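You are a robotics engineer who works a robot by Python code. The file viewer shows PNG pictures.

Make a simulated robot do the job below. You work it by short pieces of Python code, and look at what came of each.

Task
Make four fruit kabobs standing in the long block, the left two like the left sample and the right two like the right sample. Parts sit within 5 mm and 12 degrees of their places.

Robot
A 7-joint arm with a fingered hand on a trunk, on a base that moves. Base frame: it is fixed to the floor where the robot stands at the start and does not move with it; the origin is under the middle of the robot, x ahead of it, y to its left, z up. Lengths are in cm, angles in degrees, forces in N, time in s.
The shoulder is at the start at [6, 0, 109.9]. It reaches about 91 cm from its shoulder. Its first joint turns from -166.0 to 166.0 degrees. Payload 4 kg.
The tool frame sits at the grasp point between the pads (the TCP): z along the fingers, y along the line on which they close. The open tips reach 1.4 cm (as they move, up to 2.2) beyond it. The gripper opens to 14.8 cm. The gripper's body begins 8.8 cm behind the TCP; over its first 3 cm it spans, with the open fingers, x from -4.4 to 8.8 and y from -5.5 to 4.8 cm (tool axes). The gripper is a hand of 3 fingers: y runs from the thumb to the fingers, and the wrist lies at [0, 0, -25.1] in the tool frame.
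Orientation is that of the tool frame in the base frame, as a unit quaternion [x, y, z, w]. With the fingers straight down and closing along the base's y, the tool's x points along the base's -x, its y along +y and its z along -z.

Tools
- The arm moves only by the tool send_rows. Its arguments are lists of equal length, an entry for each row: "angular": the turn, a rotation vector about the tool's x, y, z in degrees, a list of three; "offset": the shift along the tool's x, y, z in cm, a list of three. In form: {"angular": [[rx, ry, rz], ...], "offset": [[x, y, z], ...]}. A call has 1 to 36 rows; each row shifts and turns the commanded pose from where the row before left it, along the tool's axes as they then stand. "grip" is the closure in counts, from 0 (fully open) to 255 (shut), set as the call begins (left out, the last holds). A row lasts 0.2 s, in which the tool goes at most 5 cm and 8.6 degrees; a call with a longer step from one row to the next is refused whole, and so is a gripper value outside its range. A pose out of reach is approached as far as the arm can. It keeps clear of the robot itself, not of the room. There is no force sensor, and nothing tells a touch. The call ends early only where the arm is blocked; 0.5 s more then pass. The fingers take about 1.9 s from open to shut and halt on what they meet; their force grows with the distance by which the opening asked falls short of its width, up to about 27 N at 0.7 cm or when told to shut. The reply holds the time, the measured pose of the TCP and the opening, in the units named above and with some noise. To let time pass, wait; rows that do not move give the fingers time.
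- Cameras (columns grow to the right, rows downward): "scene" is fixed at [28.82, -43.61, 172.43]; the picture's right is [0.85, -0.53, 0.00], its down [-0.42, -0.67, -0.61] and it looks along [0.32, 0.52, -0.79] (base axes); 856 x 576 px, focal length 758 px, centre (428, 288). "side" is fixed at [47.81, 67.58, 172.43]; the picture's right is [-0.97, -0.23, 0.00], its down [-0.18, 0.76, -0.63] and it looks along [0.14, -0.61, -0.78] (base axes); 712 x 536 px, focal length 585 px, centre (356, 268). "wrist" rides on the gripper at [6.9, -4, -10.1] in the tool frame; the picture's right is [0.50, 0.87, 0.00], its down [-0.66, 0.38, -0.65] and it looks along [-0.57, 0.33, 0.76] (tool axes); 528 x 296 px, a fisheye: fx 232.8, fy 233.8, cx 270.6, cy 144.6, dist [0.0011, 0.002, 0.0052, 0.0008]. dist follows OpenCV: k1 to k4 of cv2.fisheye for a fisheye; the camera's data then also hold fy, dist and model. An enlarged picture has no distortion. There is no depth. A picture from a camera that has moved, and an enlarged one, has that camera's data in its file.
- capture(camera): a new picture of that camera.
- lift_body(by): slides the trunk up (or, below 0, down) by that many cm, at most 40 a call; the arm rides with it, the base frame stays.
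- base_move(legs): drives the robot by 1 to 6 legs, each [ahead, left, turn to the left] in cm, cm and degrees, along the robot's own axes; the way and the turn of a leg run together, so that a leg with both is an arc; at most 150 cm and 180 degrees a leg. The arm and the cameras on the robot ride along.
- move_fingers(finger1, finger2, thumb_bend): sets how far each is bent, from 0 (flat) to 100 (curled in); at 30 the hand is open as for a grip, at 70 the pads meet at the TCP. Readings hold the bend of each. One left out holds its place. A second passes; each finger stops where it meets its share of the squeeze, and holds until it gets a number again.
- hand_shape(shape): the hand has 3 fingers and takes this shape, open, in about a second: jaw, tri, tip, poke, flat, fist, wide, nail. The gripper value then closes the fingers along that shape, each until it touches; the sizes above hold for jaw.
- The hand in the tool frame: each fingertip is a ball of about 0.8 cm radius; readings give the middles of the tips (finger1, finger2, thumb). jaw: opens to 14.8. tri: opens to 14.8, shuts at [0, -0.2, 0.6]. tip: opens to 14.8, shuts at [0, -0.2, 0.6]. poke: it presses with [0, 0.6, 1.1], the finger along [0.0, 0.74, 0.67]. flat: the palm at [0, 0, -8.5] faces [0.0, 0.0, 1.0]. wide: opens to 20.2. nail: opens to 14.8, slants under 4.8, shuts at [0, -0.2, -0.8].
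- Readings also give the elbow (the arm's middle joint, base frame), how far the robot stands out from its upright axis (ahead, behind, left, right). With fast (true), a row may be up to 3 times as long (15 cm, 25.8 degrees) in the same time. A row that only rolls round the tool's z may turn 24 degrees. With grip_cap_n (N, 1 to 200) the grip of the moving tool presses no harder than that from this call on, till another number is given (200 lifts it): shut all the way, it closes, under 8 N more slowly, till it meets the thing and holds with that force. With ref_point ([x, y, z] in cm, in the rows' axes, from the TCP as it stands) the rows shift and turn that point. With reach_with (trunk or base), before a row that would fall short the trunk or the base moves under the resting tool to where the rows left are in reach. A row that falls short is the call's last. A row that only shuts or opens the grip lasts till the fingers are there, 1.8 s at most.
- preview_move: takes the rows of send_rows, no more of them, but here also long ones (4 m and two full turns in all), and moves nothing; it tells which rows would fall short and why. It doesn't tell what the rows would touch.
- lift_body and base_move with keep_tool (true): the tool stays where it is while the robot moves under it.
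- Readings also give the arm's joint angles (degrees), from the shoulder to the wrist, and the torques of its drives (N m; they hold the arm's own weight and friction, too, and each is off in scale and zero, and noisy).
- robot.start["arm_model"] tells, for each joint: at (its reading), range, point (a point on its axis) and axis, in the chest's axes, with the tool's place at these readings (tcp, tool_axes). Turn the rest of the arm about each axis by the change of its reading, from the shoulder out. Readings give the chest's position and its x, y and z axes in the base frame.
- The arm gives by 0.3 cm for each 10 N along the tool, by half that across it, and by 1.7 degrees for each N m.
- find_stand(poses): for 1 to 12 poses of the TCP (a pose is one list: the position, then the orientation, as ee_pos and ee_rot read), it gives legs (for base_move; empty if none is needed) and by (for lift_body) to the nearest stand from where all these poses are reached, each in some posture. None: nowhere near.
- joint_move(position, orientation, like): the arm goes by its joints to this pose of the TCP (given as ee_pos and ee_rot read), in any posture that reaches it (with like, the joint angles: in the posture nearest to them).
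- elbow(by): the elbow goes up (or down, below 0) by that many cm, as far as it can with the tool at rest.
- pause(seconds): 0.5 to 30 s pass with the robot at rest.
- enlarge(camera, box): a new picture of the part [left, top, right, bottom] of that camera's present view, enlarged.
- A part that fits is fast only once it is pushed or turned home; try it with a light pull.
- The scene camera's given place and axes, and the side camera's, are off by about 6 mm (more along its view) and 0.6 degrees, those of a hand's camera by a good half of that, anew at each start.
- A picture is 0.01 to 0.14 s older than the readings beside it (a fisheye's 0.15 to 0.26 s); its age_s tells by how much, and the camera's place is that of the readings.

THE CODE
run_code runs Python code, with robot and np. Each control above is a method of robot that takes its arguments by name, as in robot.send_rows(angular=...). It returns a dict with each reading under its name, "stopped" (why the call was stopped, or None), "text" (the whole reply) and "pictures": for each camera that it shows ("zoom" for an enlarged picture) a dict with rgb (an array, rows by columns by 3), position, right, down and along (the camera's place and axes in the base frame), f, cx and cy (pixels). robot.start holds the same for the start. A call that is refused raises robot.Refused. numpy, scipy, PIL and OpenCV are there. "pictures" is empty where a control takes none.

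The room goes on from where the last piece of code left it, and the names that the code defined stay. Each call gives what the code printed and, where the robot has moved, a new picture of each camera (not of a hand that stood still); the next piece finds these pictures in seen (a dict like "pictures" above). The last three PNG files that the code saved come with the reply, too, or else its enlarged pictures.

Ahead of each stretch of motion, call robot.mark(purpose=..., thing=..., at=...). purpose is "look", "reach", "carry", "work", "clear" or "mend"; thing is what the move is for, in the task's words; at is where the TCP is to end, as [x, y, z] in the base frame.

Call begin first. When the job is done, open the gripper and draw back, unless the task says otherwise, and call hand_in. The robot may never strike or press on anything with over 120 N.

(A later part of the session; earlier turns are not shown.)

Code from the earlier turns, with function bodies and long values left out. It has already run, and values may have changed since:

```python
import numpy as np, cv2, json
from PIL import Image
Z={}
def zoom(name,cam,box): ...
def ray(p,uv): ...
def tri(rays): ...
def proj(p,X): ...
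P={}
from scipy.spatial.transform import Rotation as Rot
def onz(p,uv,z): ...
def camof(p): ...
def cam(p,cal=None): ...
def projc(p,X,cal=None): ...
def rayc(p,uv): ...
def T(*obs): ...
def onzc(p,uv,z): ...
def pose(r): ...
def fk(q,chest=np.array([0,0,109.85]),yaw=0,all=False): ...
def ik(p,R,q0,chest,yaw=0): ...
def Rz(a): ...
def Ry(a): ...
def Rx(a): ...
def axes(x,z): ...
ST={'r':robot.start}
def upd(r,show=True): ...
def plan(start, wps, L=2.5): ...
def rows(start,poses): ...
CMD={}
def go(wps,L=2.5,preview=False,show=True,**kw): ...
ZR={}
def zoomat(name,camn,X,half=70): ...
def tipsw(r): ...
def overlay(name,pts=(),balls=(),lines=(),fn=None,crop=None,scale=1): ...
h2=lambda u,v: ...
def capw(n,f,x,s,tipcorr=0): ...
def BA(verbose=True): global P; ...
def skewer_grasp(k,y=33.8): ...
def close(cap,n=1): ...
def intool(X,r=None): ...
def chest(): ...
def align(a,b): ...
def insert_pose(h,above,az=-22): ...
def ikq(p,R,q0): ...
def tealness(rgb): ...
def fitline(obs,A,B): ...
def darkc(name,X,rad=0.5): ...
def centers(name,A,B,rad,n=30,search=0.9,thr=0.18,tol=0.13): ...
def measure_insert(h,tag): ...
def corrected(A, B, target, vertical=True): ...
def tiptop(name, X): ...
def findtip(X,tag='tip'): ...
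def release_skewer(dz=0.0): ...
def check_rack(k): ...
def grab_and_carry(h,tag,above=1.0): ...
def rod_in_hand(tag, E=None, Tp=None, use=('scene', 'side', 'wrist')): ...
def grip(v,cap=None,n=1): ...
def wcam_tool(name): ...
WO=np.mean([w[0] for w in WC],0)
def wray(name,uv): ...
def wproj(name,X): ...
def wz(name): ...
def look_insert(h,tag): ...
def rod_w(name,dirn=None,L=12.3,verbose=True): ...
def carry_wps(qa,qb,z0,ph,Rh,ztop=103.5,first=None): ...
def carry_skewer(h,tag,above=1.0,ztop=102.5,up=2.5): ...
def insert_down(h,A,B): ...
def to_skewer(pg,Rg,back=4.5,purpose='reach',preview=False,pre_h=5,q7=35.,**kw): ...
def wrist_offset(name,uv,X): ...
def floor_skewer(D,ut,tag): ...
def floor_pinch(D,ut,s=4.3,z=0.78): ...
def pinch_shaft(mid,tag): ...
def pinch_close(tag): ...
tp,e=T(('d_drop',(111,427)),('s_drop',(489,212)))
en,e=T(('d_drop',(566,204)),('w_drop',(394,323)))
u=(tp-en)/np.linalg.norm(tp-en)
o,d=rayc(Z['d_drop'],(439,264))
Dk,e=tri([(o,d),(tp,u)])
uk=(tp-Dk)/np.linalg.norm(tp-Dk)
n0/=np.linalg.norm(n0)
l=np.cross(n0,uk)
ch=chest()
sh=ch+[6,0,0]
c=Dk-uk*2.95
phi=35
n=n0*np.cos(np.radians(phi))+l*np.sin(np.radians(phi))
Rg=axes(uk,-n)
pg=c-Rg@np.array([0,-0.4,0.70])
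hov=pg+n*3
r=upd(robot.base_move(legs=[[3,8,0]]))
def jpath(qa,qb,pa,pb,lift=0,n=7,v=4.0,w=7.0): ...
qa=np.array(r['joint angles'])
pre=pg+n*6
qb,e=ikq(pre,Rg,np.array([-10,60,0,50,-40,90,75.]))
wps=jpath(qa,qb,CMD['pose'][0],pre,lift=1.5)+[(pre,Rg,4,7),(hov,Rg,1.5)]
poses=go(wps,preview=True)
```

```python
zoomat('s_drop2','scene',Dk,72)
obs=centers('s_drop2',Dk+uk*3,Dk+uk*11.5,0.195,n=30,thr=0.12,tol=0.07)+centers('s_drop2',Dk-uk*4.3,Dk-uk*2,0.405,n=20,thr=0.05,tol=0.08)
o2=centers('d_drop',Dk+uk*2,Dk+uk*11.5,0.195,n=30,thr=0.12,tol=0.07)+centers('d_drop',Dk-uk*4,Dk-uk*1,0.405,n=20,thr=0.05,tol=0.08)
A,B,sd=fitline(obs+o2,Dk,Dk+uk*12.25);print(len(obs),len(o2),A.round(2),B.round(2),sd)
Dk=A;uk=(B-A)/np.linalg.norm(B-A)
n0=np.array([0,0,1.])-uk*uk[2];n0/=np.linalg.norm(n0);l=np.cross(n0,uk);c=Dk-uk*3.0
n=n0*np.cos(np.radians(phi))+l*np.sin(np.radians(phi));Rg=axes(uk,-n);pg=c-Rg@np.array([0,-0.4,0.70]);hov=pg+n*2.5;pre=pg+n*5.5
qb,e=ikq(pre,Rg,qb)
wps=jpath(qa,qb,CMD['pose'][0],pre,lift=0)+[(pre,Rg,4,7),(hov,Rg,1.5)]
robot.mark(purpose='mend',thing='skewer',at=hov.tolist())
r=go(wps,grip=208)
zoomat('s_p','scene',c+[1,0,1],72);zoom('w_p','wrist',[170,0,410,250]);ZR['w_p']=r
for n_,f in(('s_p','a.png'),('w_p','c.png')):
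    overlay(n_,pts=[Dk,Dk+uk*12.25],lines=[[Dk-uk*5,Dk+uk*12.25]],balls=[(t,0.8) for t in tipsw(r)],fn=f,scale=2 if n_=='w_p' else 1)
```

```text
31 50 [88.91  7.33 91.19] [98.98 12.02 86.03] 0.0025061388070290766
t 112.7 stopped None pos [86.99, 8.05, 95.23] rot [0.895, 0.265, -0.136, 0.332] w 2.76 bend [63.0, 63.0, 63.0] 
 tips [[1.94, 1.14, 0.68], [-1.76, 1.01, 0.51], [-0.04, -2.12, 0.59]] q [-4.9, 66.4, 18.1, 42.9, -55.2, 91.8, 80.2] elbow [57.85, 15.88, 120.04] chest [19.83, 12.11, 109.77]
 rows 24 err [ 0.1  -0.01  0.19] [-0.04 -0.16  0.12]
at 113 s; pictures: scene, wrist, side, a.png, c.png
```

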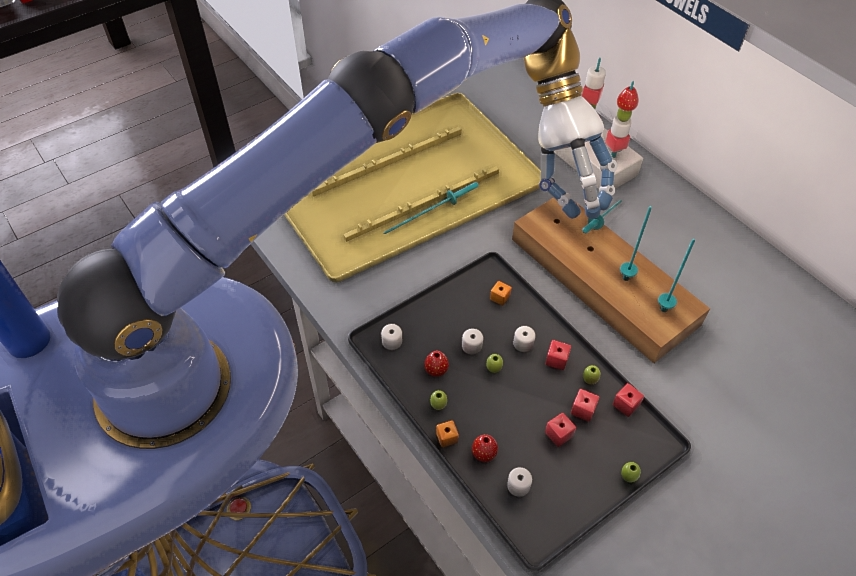

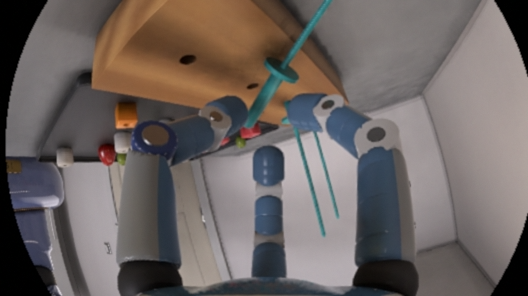

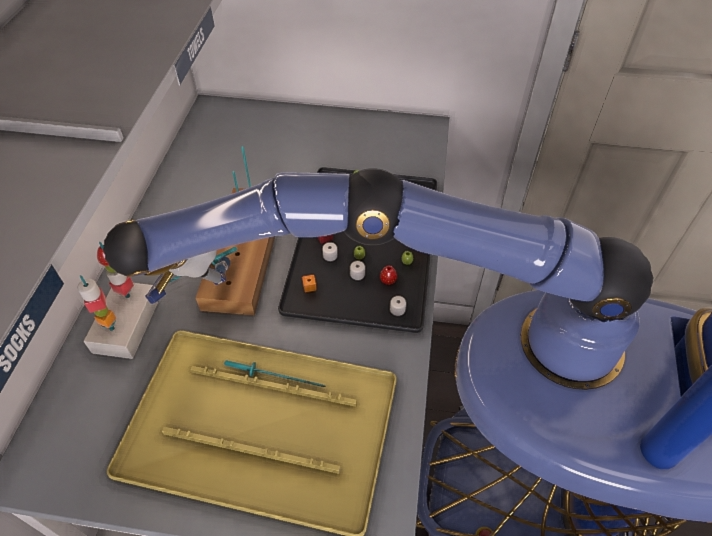

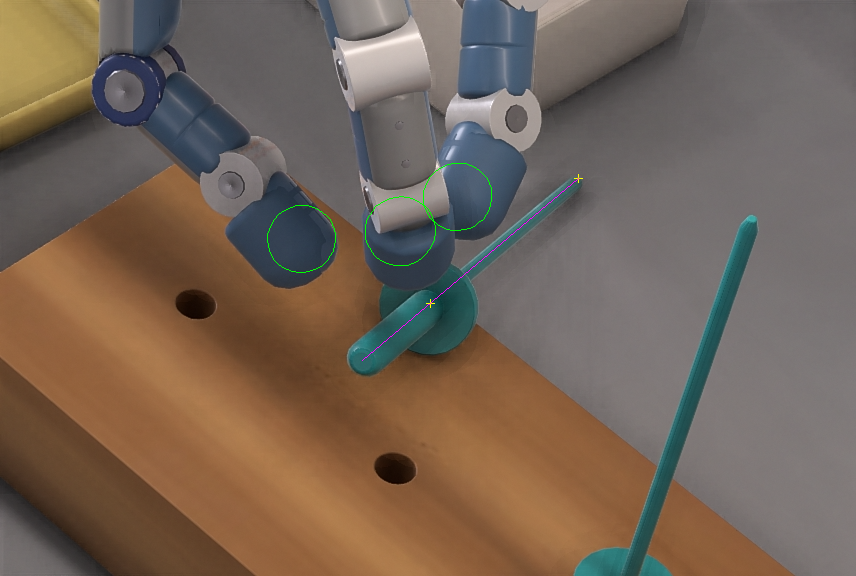

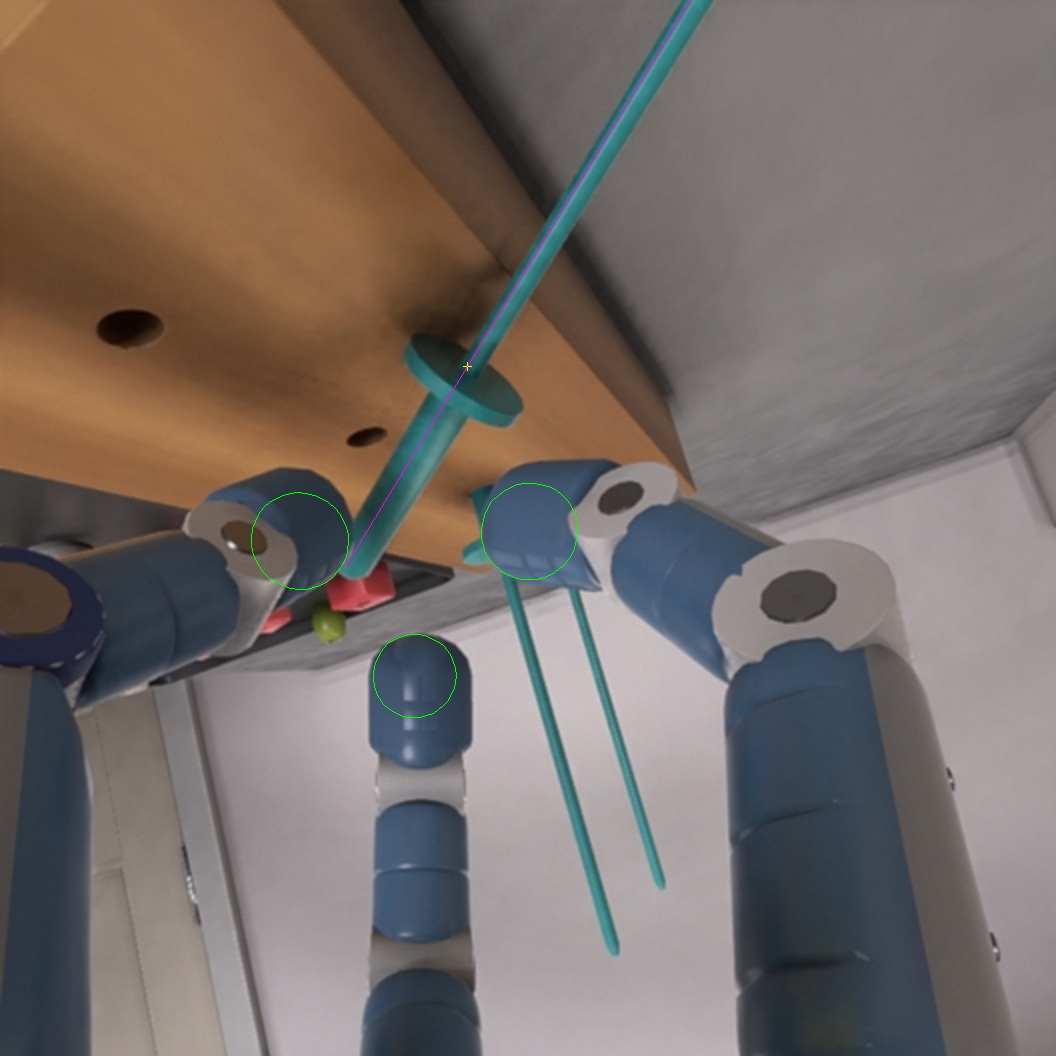

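```python
pc,Rc=CMD['pose'];pg=pc+Rc@np.array([-0.2,-0.05,2.5])
robot.mark(purpose='mend',thing='skewer',at=pg.tolist())
r=go([(pg,Rc,0.8)],L=1.5,grip=213)
zoom('w_p1','wrist',[170,0,410,250]);ZR['w_p1']=r;zoomat('s_p1','scene',c,72)
Image.fromarray(np.hstack([Z['w_p1']['rgb']])).resize((1056,1056),Image.BICUBIC).save('a.png');Image.fromarray(Z['s_p1']['rgb']).save('b.png')
```

```text
t 114.0 stopped None pos [86.66, 6.25, 93.39] rot [0.895, 0.265, -0.136, 0.332] w 2.31 bend [63.0, 63.0, 64.0] 
 tips [[1.81, 1.0, 0.55], [-1.81, 1.01, 0.64], [0.03, -2.0, 0.65]] q [-3.1, 66.0, 17.5, 47.1, -55.3, 88.3, 81.8] elbow [57.81, 15.09, 120.55] chest [19.83, 12.1, 109.77]
 rows 5 err [ 0.14 -0.1   0.15] [-0.04 -0.16  0.12]
at 114 s; pictures: scene, wrist, side, a.png, b.png
```

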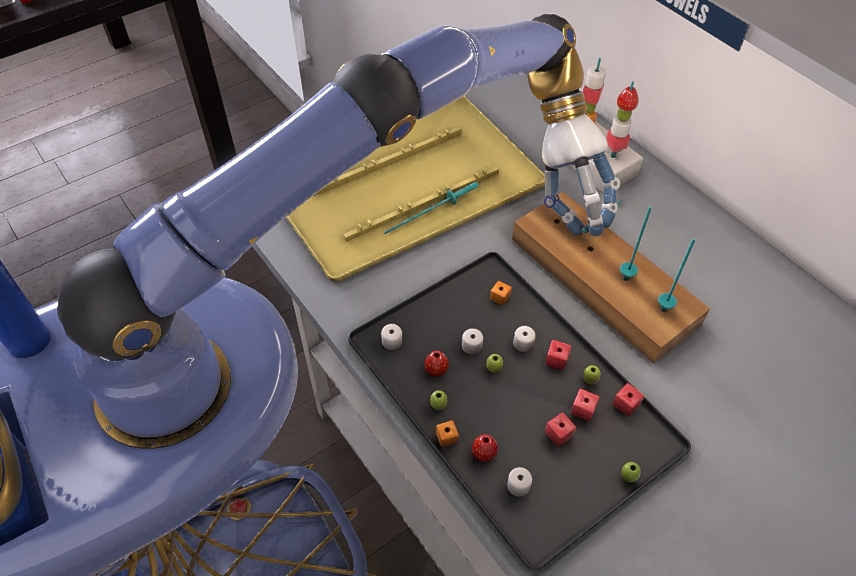

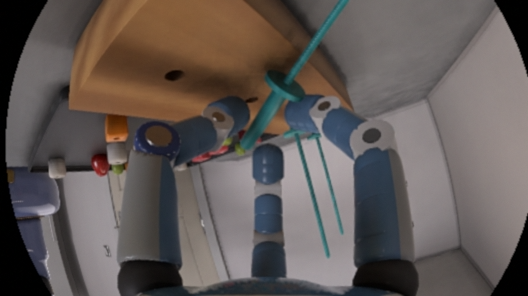

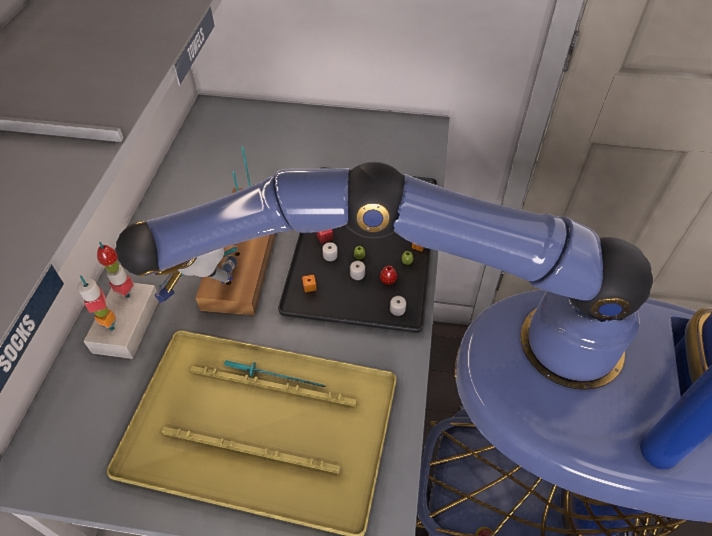

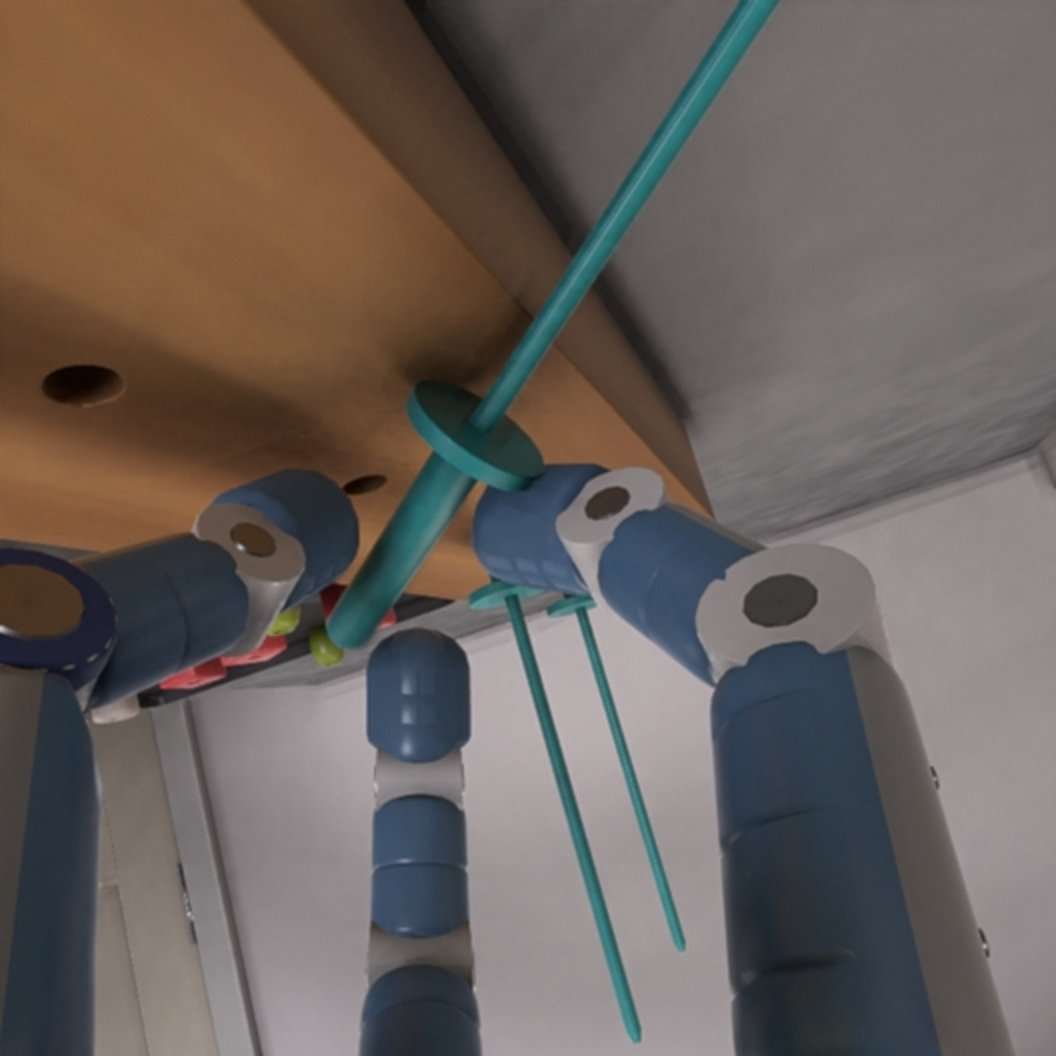

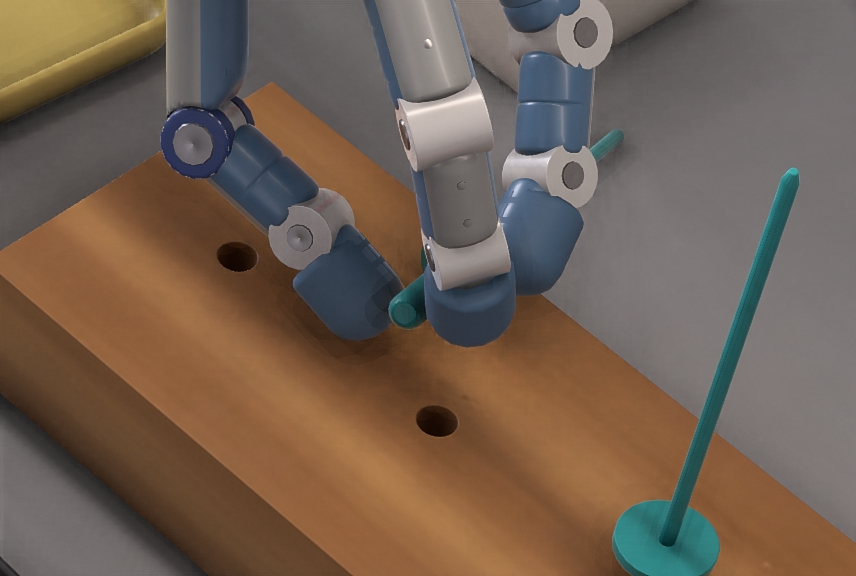

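```python
r=grip(255,5);r=upd(robot.pause(seconds=0.7))
wz('w_q1');pc,Rc=CMD['pose']
if 0.7<r['gripper_width']<1.8:
    robot.mark(purpose='mend',thing='skewer',at=(pc+[-0.7,0,1.5]).tolist())
    r=go([(pc+[-0.7,0,1.5],Rc,0.8)],L=1.5)
wz('w_q2');zoomat('s_p','scene',c+[4,2,0],72)
Image.fromarray(np.hstack([Z['w_q1']['rgb'],Z['w_q2']['rgb']])).save('a.png');Image.fromarray(Z['s_p']['rgb']).save('b.png')
```

```text
t 115.1 stopped None pos [86.66, 6.27, 93.41] rot [0.896, 0.263, -0.135, 0.33] w 0.77 bend [69.0, 69.0, 66.0] 
 tips [[0.64, 0.46, 0.7], [-0.9, 0.5, 0.55], [0.07, -1.6, 0.62]] q [-3.1, 66.0, 17.5, 47.1, -55.3, 88.3, 81.8] elbow [57.72, 14.65, 120.51] chest [19.83, 12.1, 109.77]
t 115.8 stopped None pos [86.66, 6.27, 93.4] rot [0.896, 0.263, -0.135, 0.33] w 0.61 bend [71.0, 71.0, 67.0] 
 tips [[0.61, 0.21, 0.47], [-0.64, 0.21, 0.5], [0.07, -1.11, 0.55]] q [-3.1, 66.0, 17.5, 47.1, -55.3, 88.3, 81.8] elbow [57.72, 14.65, 120.51] chest [19.83, 12.1, 109.77]
at 116 s; pictures: scene, wrist, side, a.png, b.png
```

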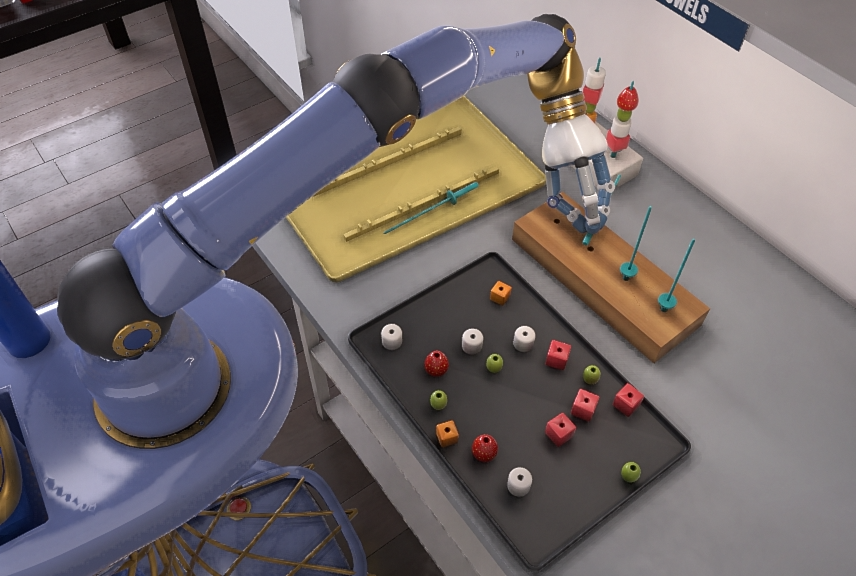

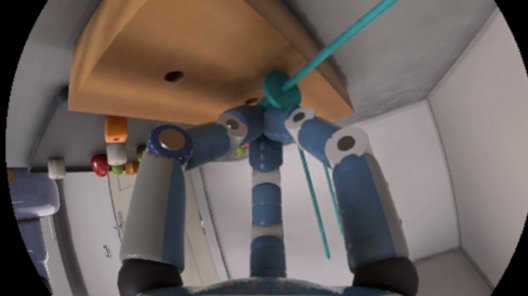

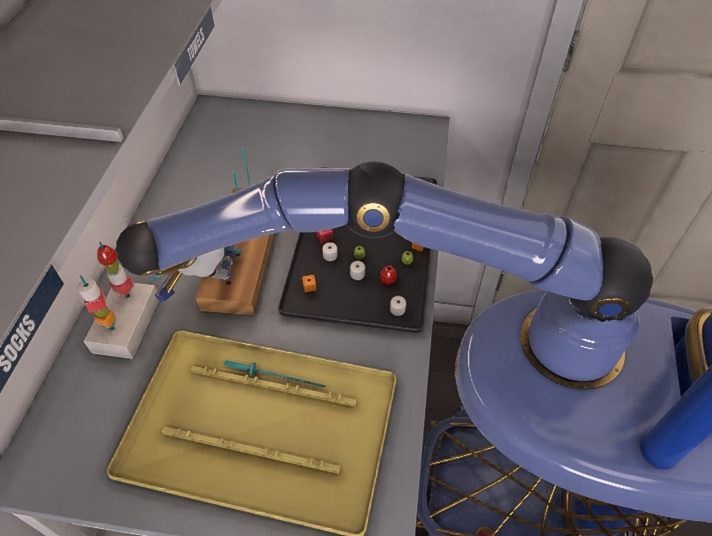

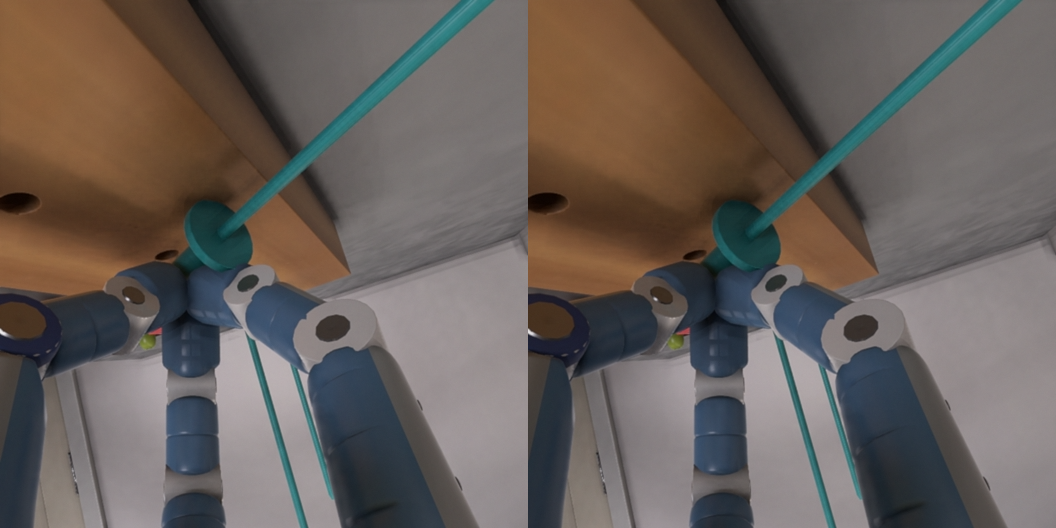

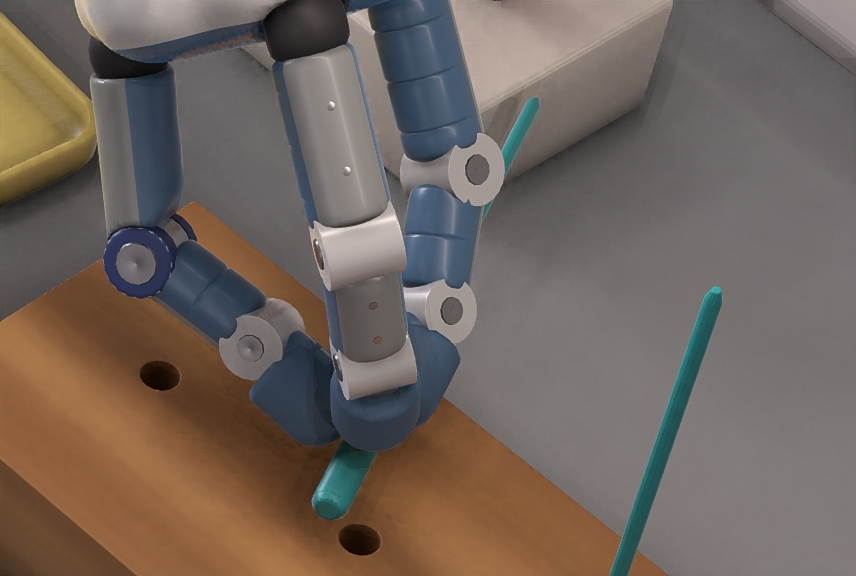

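```python
zoom('w_q3','wrist',[230,0,460,200]);ZR['w_q3']=ST['r']
zoom('d_q3','side',[140,215,260,305])
Image.fromarray(Z['w_q3']['rgb']).save('a.png');Image.fromarray(Z['d_q3']['rgb']).save('b.png')
o,d=rayc(Z['s_p'],(536,100));o2,d2=rayc(Z['s_p'],(329,504))
for z in(90,91,92,93,94): print(z,onzc('s_p',(536,100),z).round(1),onzc('s_p',(329,504),z).round(1))
```

```text
90 [99.1 13.8 90. ] [85.7  5.6 90. ]
91 [98.3 13.1 91. ] [85.  5. 91.]
92 [97.4 12.4 92. ] [84.3  4.4 92. ]
93 [96.6 11.7 93. ] [83.6  3.8 93. ]
94 [95.7 11.  94. ] [82.9  3.2 94. ]
at 116 s; pictures: a.png, b.png
```

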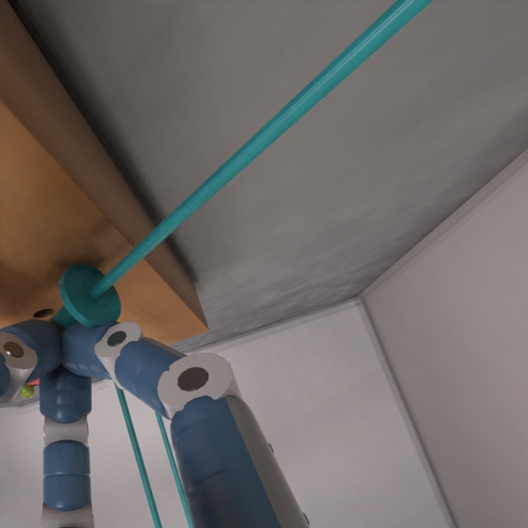

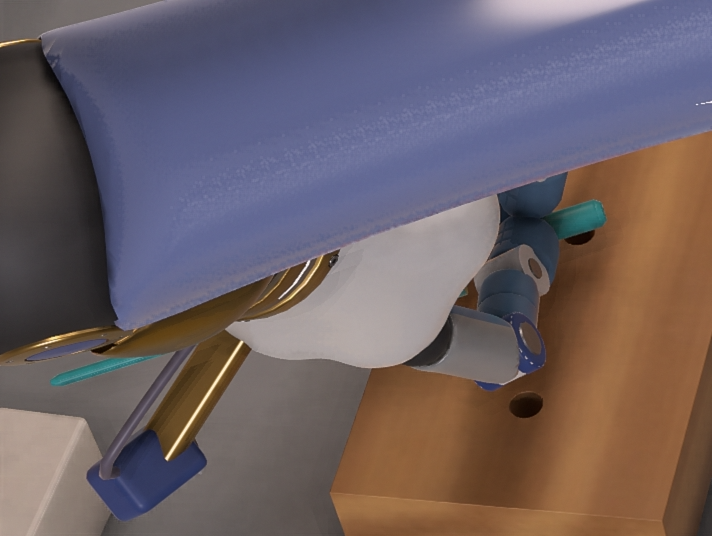

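```python
tp,e=T(('s_p',(536,100)),('d_q3',(52,381)));print('tip',tp.round(2),e)
en,e=T(('s_p',(330,502)),('d_q3',(597,213)));print('end',en.round(2),e,np.linalg.norm(tp-en))
u=(tp-en)/np.linalg.norm(tp-en);D=tp-u*12.25;print('disc',D.round(2),u.round(3))
pc,Rc=CMD['pose']
print('in tool: end',(Rc.T@(en-pc)).round(2),'disc',(Rc.T@(D-pc)).round(2),'tip',(Rc.T@(tp-pc)).round(2))
print('before: ',(Rc.T@(Dk-uk*4.7-pc)).round(2),(Rc.T@(Dk-pc)).round(2))
print('tips',[(pc+Rc@np.array(t)).round(2) for t in ST['r']['fingertips']])
```

```text
tip [98.88 13.54 90.31] [np.float64(0.010456509615545544), np.float64(0.010456509615517575)]
end [84.58  4.61 91.71] [np.float64(0.007774574440603698), np.float64(0.007774574440601592)] 16.91496636747712
disc [88.52  7.07 91.32] [ 0.845  0.528 -0.082]
in tool: end [-1.62 -0.78  2.44] disc [ 2.73 -0.33  0.8 ] tip [14.14  0.85 -3.48]
before:  [-1.5  -0.35  0.7 ] [ 3.2  -0.35  0.7 ]
tips [array([87.11,  6.14, 92.75]), array([86.08,  5.64, 93.25]), array([85.91,  6.72, 92.23])]
at 116 s; pictures: none, as the robot has not moved
```

```python
def tcp_from_wrist(name,corr):
    p,R=pose(ZR[name]);rays=[(np.array(X,float),R@wray(name,uv)) for X,uv in corr]
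    o,res=tri(rays);return o-R@WO,np.round(res,2)
TIP={'h3':np.array([86.39,-2.48,104.29]),'h4':np.array([87.24,-9.2,104.29])}
print('hand before closing',tcp_from_wrist('w_p1',[(P['h1'],h2(83,385)),(P['h2'],h2(365,485)),(TIP['h3'],h2(636,1039)),(TIP['h4'],h2(681,947))]),CMD['pose'][0])
robot.mark(purpose='mend',thing='skewer',at=CMD['pose'][0].tolist())
for g in(236,226,213): r=grip(g)
zoom('w_p1','wrist',[170,0,410,250]);ZR['w_p1']=r;zoomat('s_p1','scene',c+[3,1,0],72);zoom('d_p1','side',[140,215,260,305])
Image.fromarray(np.hstack([Z['w_p1']['rgb']])).resize((1056,1056),Image.BICUBIC).save('a.png');Image.fromarray(Z['s_p1']['rgb']).save('b.png');Image.fromarray(Z['d_p1']['rgb']).save('c.png')
```

```text
hand before closing (array([86.72736233,  6.5470316 , 93.43977471]), array([0.05, 0.03, 0.03, 0.06])) [86.52299705  6.35154191 93.24296156]
t 116.6 stopped None pos [86.66, 6.27, 93.4] rot [0.896, 0.263, -0.135, 0.33] w 1.08 bend [67.0, 67.0, 67.0] 
 tips [[1.19, 0.73, 0.64], [-1.13, 0.72, 0.57], [0.02, -1.33, 0.67]] q [-3.1, 66.0, 17.5, 47.1, -55.3, 88.3, 81.8] elbow [57.72, 14.65, 120.51] chest [19.83, 12.1, 109.77]
t 117.2 stopped None pos [86.66, 6.27, 93.4] rot [0.896, 0.263, -0.135, 0.33] w 1.62 bend [66.0, 66.0, 65.0] 
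 tips [[1.47, 0.71, 0.55], [-1.44, 0.81, 0.62], [-0.06, -1.6, 0.59]] q [-3.1, 66.0, 17.5, 47.1, -55.3, 88.3, 81.8] elbow [57.72, 14.65, 120.51] chest [19.83, 12.1, 109.77]
t 117.8 stopped None pos [86.66, 6.27, 93.4] rot [0.896, 0.263, -0.135, 0.33] w 2.45 bend [64.0, 64.0, 63.0] 
 tips [[1.7, 0.95, 0.56], [-1.72, 0.98, 0.59], [-0.05, -2.02, 0.64]] q [-3.1, 66.0, 17.5, 47.1, -55.3, 88.3, 81.8] elbow [57.72, 14.65, 120.51] chest [19.83, 12.1, 109.77]
at 118 s; pictures: scene, wrist, side, a.png, b.png, c.png
```

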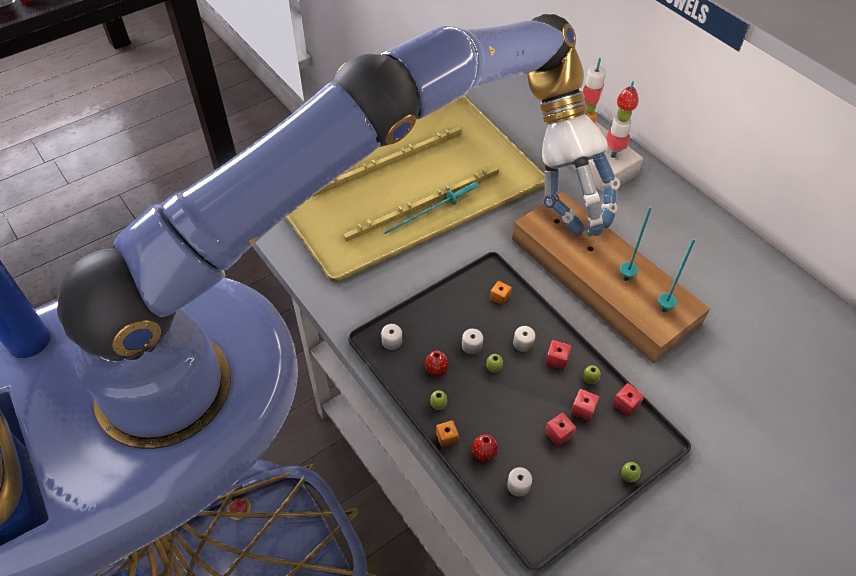

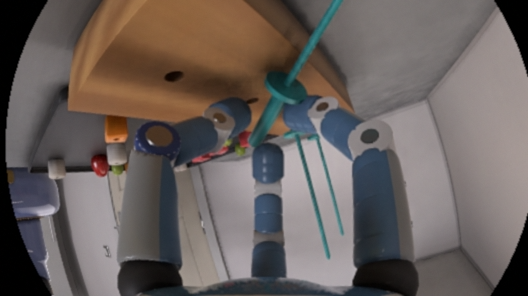

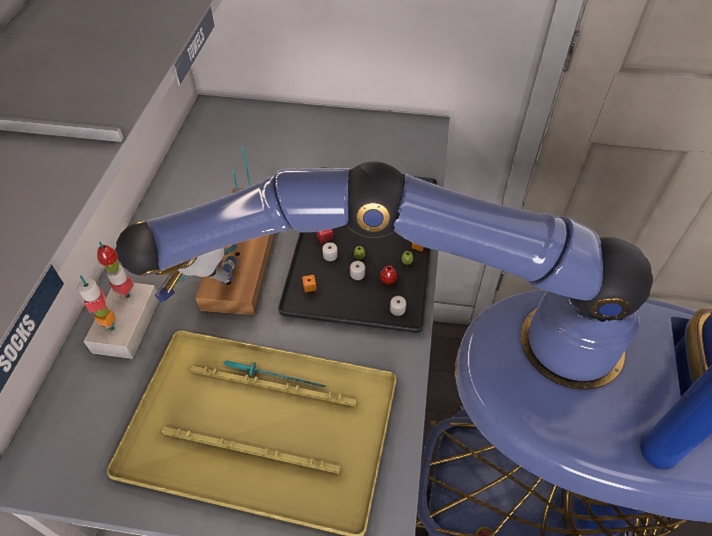

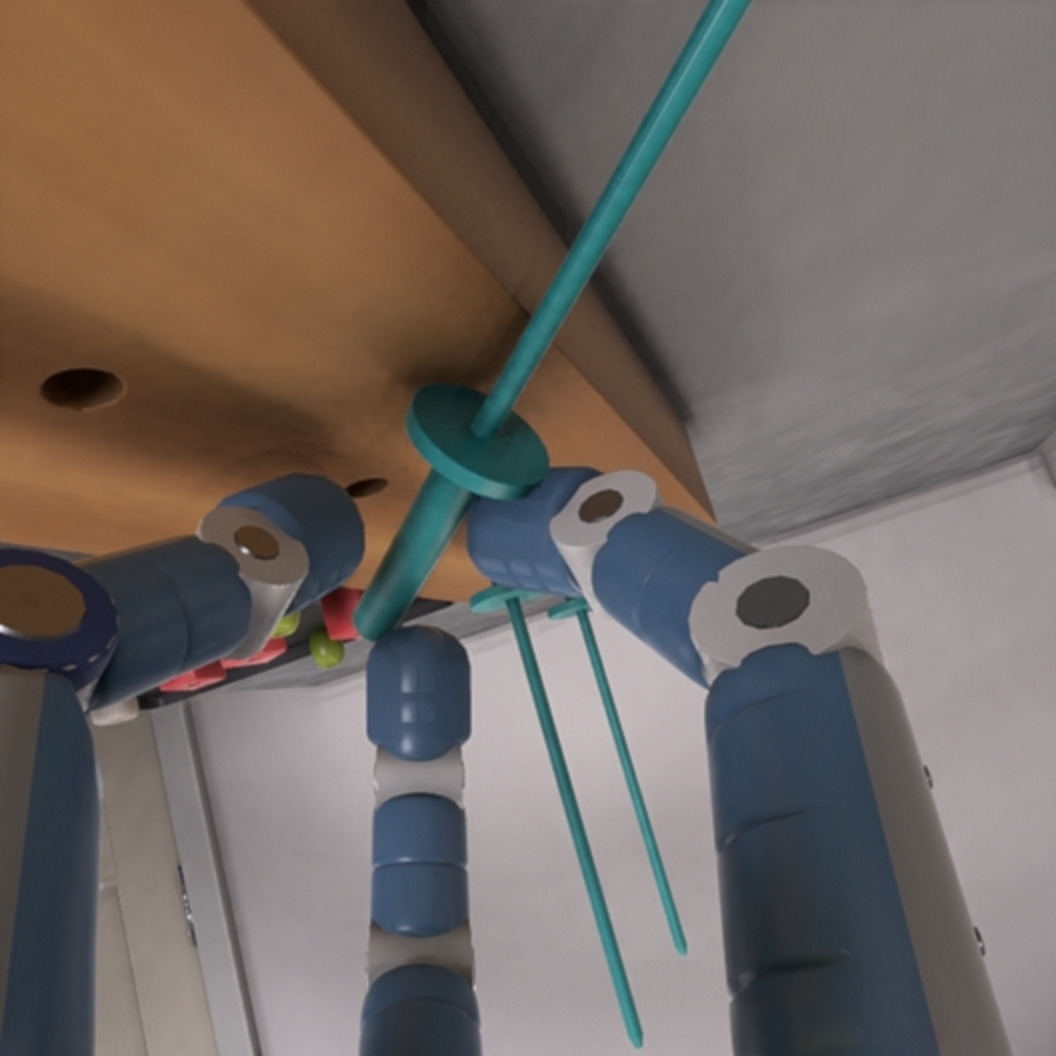

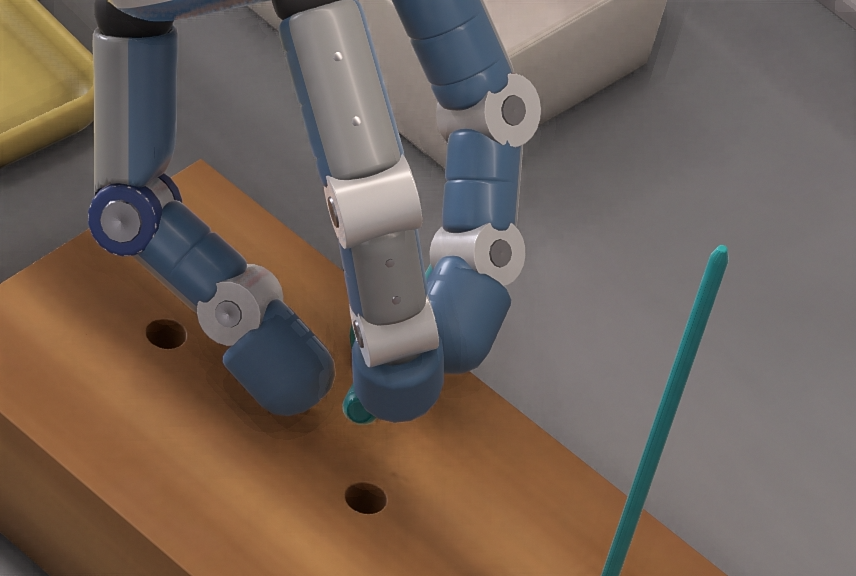

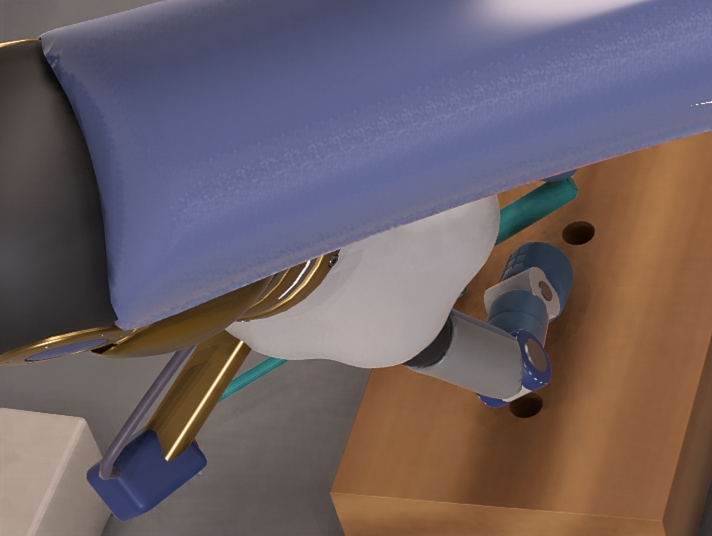

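```python
def fix_wrist(name,corr):
    # put the wrist picture's camera where the known points say it is
    pt,res=tcp_from_wrist(name,corr);p,R=pose(ZR[name]);o,Rc_=cam(Z[name])
    Z[name]=dict(Z[name]);Z[name]['position']=np.array(Z[name]['position'])+(pt+R@WO-o)
    print('tcp by wrist',pt.round(2),res,'cmd',CMD['pose'][0].round(2));return pt,R
pt,R=fix_wrist('w_p1',[(P['h1'],h2(82,388)),(P['h2'],h2(366,488)),(TIP['h3'],h2(638,1044)),(TIP['h4'],h2(682,951))])
en,e=T(('s_p1',(359,406)),('d_p1',(569,187)));print('end',en.round(2),e)
o,d=rayc(Z['w_p1'],h2(478,442));D=o+d*(91.22-o[2])/d[2];print('disc',D.round(2),np.linalg.norm(D-en))
u=(D-en)/np.linalg.norm(D-en)
obs=centers('w_p1',D+u*1.5,D+u*9,0.195,n=30,thr=0.12,tol=0.08,search=1.2);o2=centers('d_p1',D+u*5,D+u*11,0.195,n=50,thr=0.12,tol=0.07,search=1.5);print(len(obs),len(o2))
A,B,sd=fitline(obs+o2+[('s_p1',(359,406),0,0)]*8+[('d_p1',(569,187),0,0)]*8,en,D+u*12.25);print(A.round(2),B.round(2),sd)
u=(B-A)/np.linalg.norm(B-A);print('in tool: end',(R.T@(A-pt)).round(2),'disc',(R.T@(A+u*4.95-pt)).round(2),'dir',(R.T@u).round(3))
```

```text
tcp by wrist [86.76  6.54 93.39] [0.03 0.04 0.04 0.06] cmd [86.52  6.35 93.24]
end [85.17  4.86 93.05] [np.float64(0.01226070148637419), np.float64(0.012260701486391691)]
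disc [88.77  6.86 91.22] 4.508492978380496
16 13
[85.17  4.84 93.03] [97.64 16.68 89.24] 0.00793133282418375
in tool: end [-1.82  0.01  1.51] disc [ 2.79 -0.72 -0.15] dir [ 0.931 -0.147 -0.334]
at 118 s; pictures: none, as the robot has not moved
```

```python
def circle(C,u,rad):
    a=np.cross(u,[0,0,1.]);a/=np.linalg.norm(a);b=np.cross(u,a);t=np.linspace(0,2*np.pi,40)[:,None];return C+rad*(np.cos(t)*a+np.sin(t)*b)
D=A+u*4.65
zoomat('s_p2','scene',np.array([93,12,91]),72);zoom('d_p2','side',[120,235,240,325])
for n_,f in(('w_p1','a.png'),('s_p2','b.png'),('d_p2','c.png')):
    overlay(n_,pts=[A,D,D+u*12.25],lines=[[A,D+u*12.25],circle(D,u,1.3)],fn=f,scale=2 if n_=='w_p1' else 1)
print(D,D+u*12.25,P['sc1'],P['sc2'])
```

```text
[88.4625758   7.96853981 92.02949161] [97.14257718 16.20086172 89.39340514] [96.51245959 27.11265766 89.89511743] [97.51017685 14.32175471 89.90156419]
at 118 s; pictures: a.png, b.png, c.png
```

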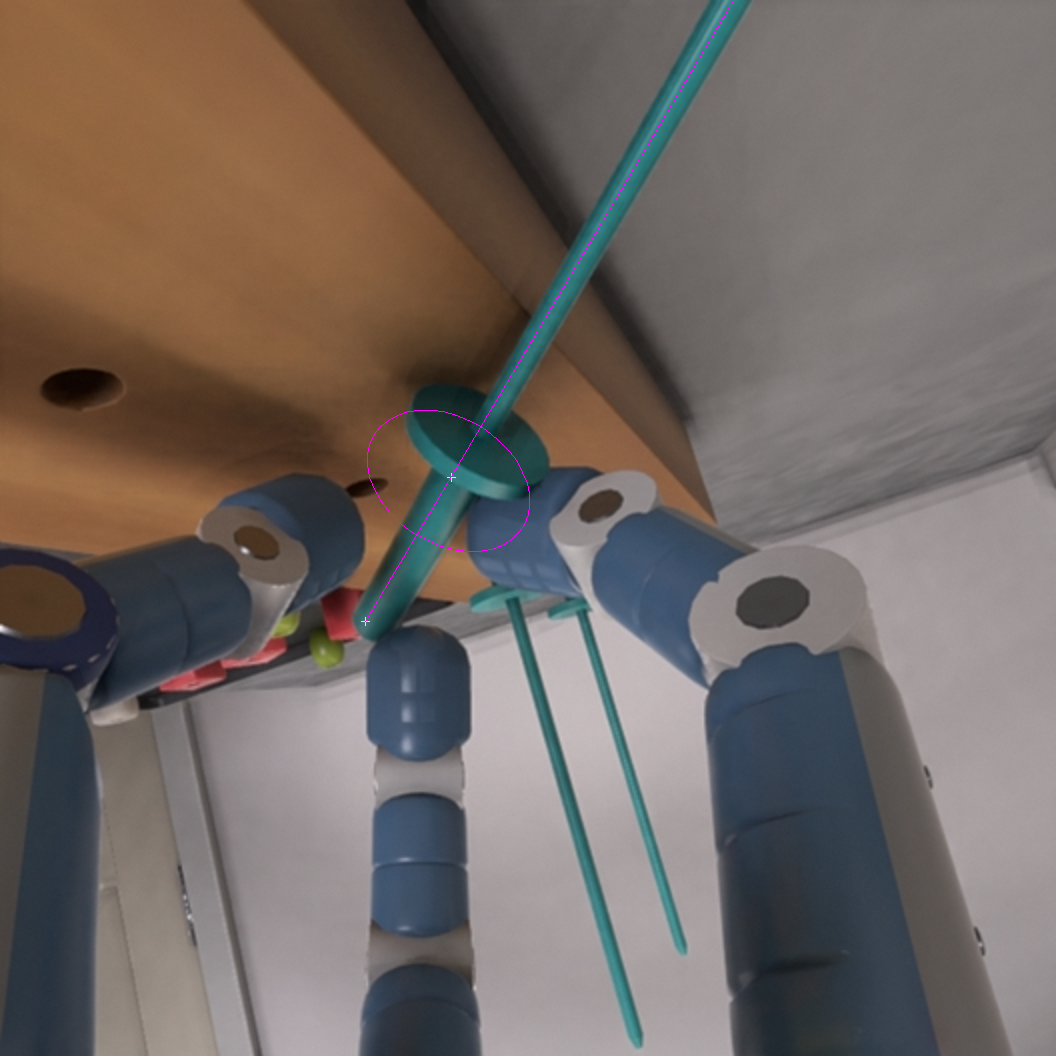

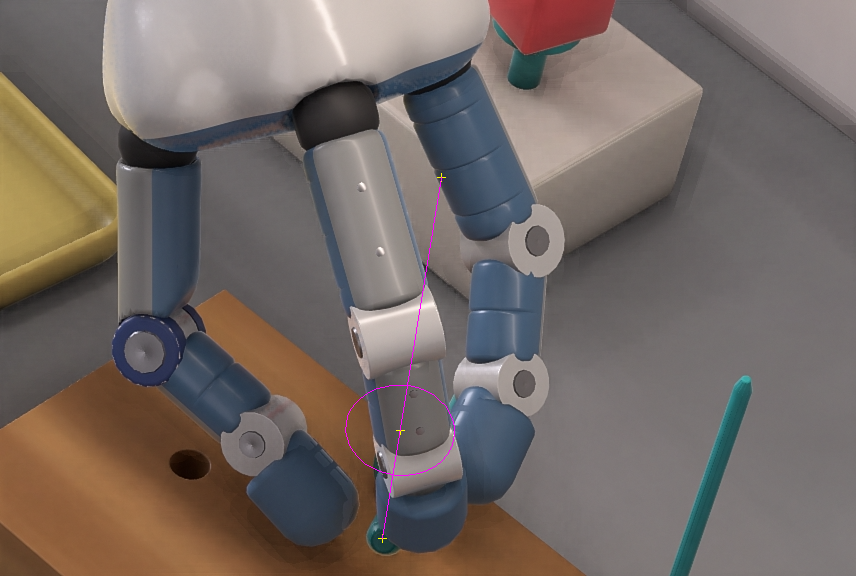

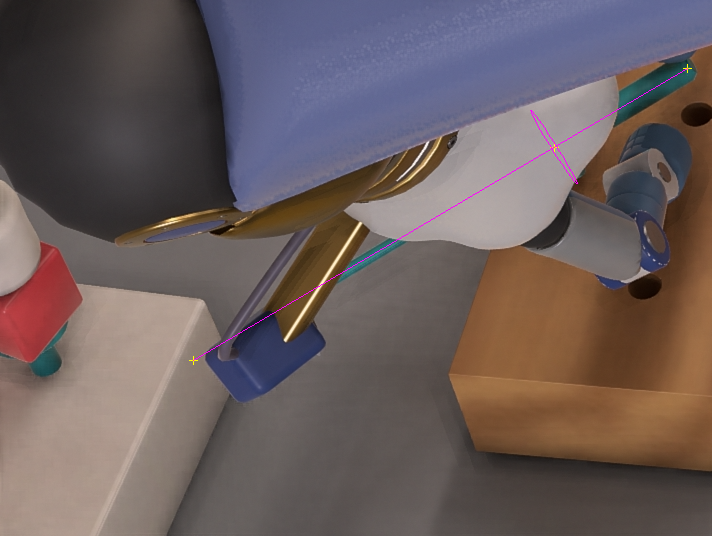

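```python
o,d=rayc(Z['w_p1'],h2(478,442));D=o+d*(91.22-o[2])/d[2]
u=np.array([0.80,0.44,-0.42]);u/=np.linalg.norm(u)
tipc=D+u*12.25;o,d=rayc(Z['d_p1'],(250,378));print('tip',tipc.round(2),'side check',tri([(o,d),(D,u)]))
print('in tool: disc',(R.T@(D-pt)).round(2),'dir',(R.T@u).round(3),'end',(R.T@(en-pt)).round(2))
pc,Rc=CMD['pose'];Q=align(R[:,0],u);Rn=Q@R;pn=D-u*2.85-Rn@np.array([0,-0.4,0.62])
pg=pc+(pn-pt);Rg=Q@Rc;print('shift in tool',(R.T@(pn-pt)).round(2),np.degrees(Rot.from_matrix(Q).magnitude()))
dt=R.T@(pn-pt)
robot.mark(purpose='mend',thing='skewer',at=pg.tolist())
r=go([(pc+R@(dt*[0.5,1,0.2]),Rg,0.4,3),(pg,Rg,0.4)],L=1)
zoom('w_p1','wrist',[170,0,410,250]);ZR['w_p1']=r;zoomat('s_p1','scene',c+[3,1,0],72);zoom('d_p1','side',[140,215,260,305])
Image.fromarray(np.hstack([Z['w_p1']['rgb']])).resize((1056,1056),Image.BICUBIC).save('a.png');Image.fromarray(Z['s_p1']['rgb']).save('b.png');Image.fromarray(Z['d_p1']['rgb']).save('c.png')
```

```text
tip [98.52 12.23 86.1 ] side check (array([94.63598272, 10.27189503, 87.92392137]), [np.float64(0.22468165334841056), np.float64(0.22468165334841503)])
in tool: disc [ 2.68 -0.21  1.27] dir [ 0.998 -0.053 -0.033] end [-1.82  0.01  1.48]
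shift in tool [-0.16  0.34  0.74] 3.5798916653395643
t 119.1 stopped None pos [86.42, 5.42, 93.03] rot [0.89, 0.292, -0.133, 0.324] w 2.47 bend [63.0, 63.0, 63.0] 
 tips [[1.7, 0.95, 0.56], [-1.72, 0.98, 0.59], [-0.05, -2.02, 0.64]] q [-0.3, 64.0, 20.4, 51.6, -57.4, 86.0, 80.5] elbow [57.49, 13.53, 121.33] chest [19.93, 12.03, 109.78]
 rows 4 err [-0.11 -0.16  0.1 ] [-0.17  0.09 -0.22]
at 119 s; pictures: scene, wrist, side, a.png, b.png, c.png
```

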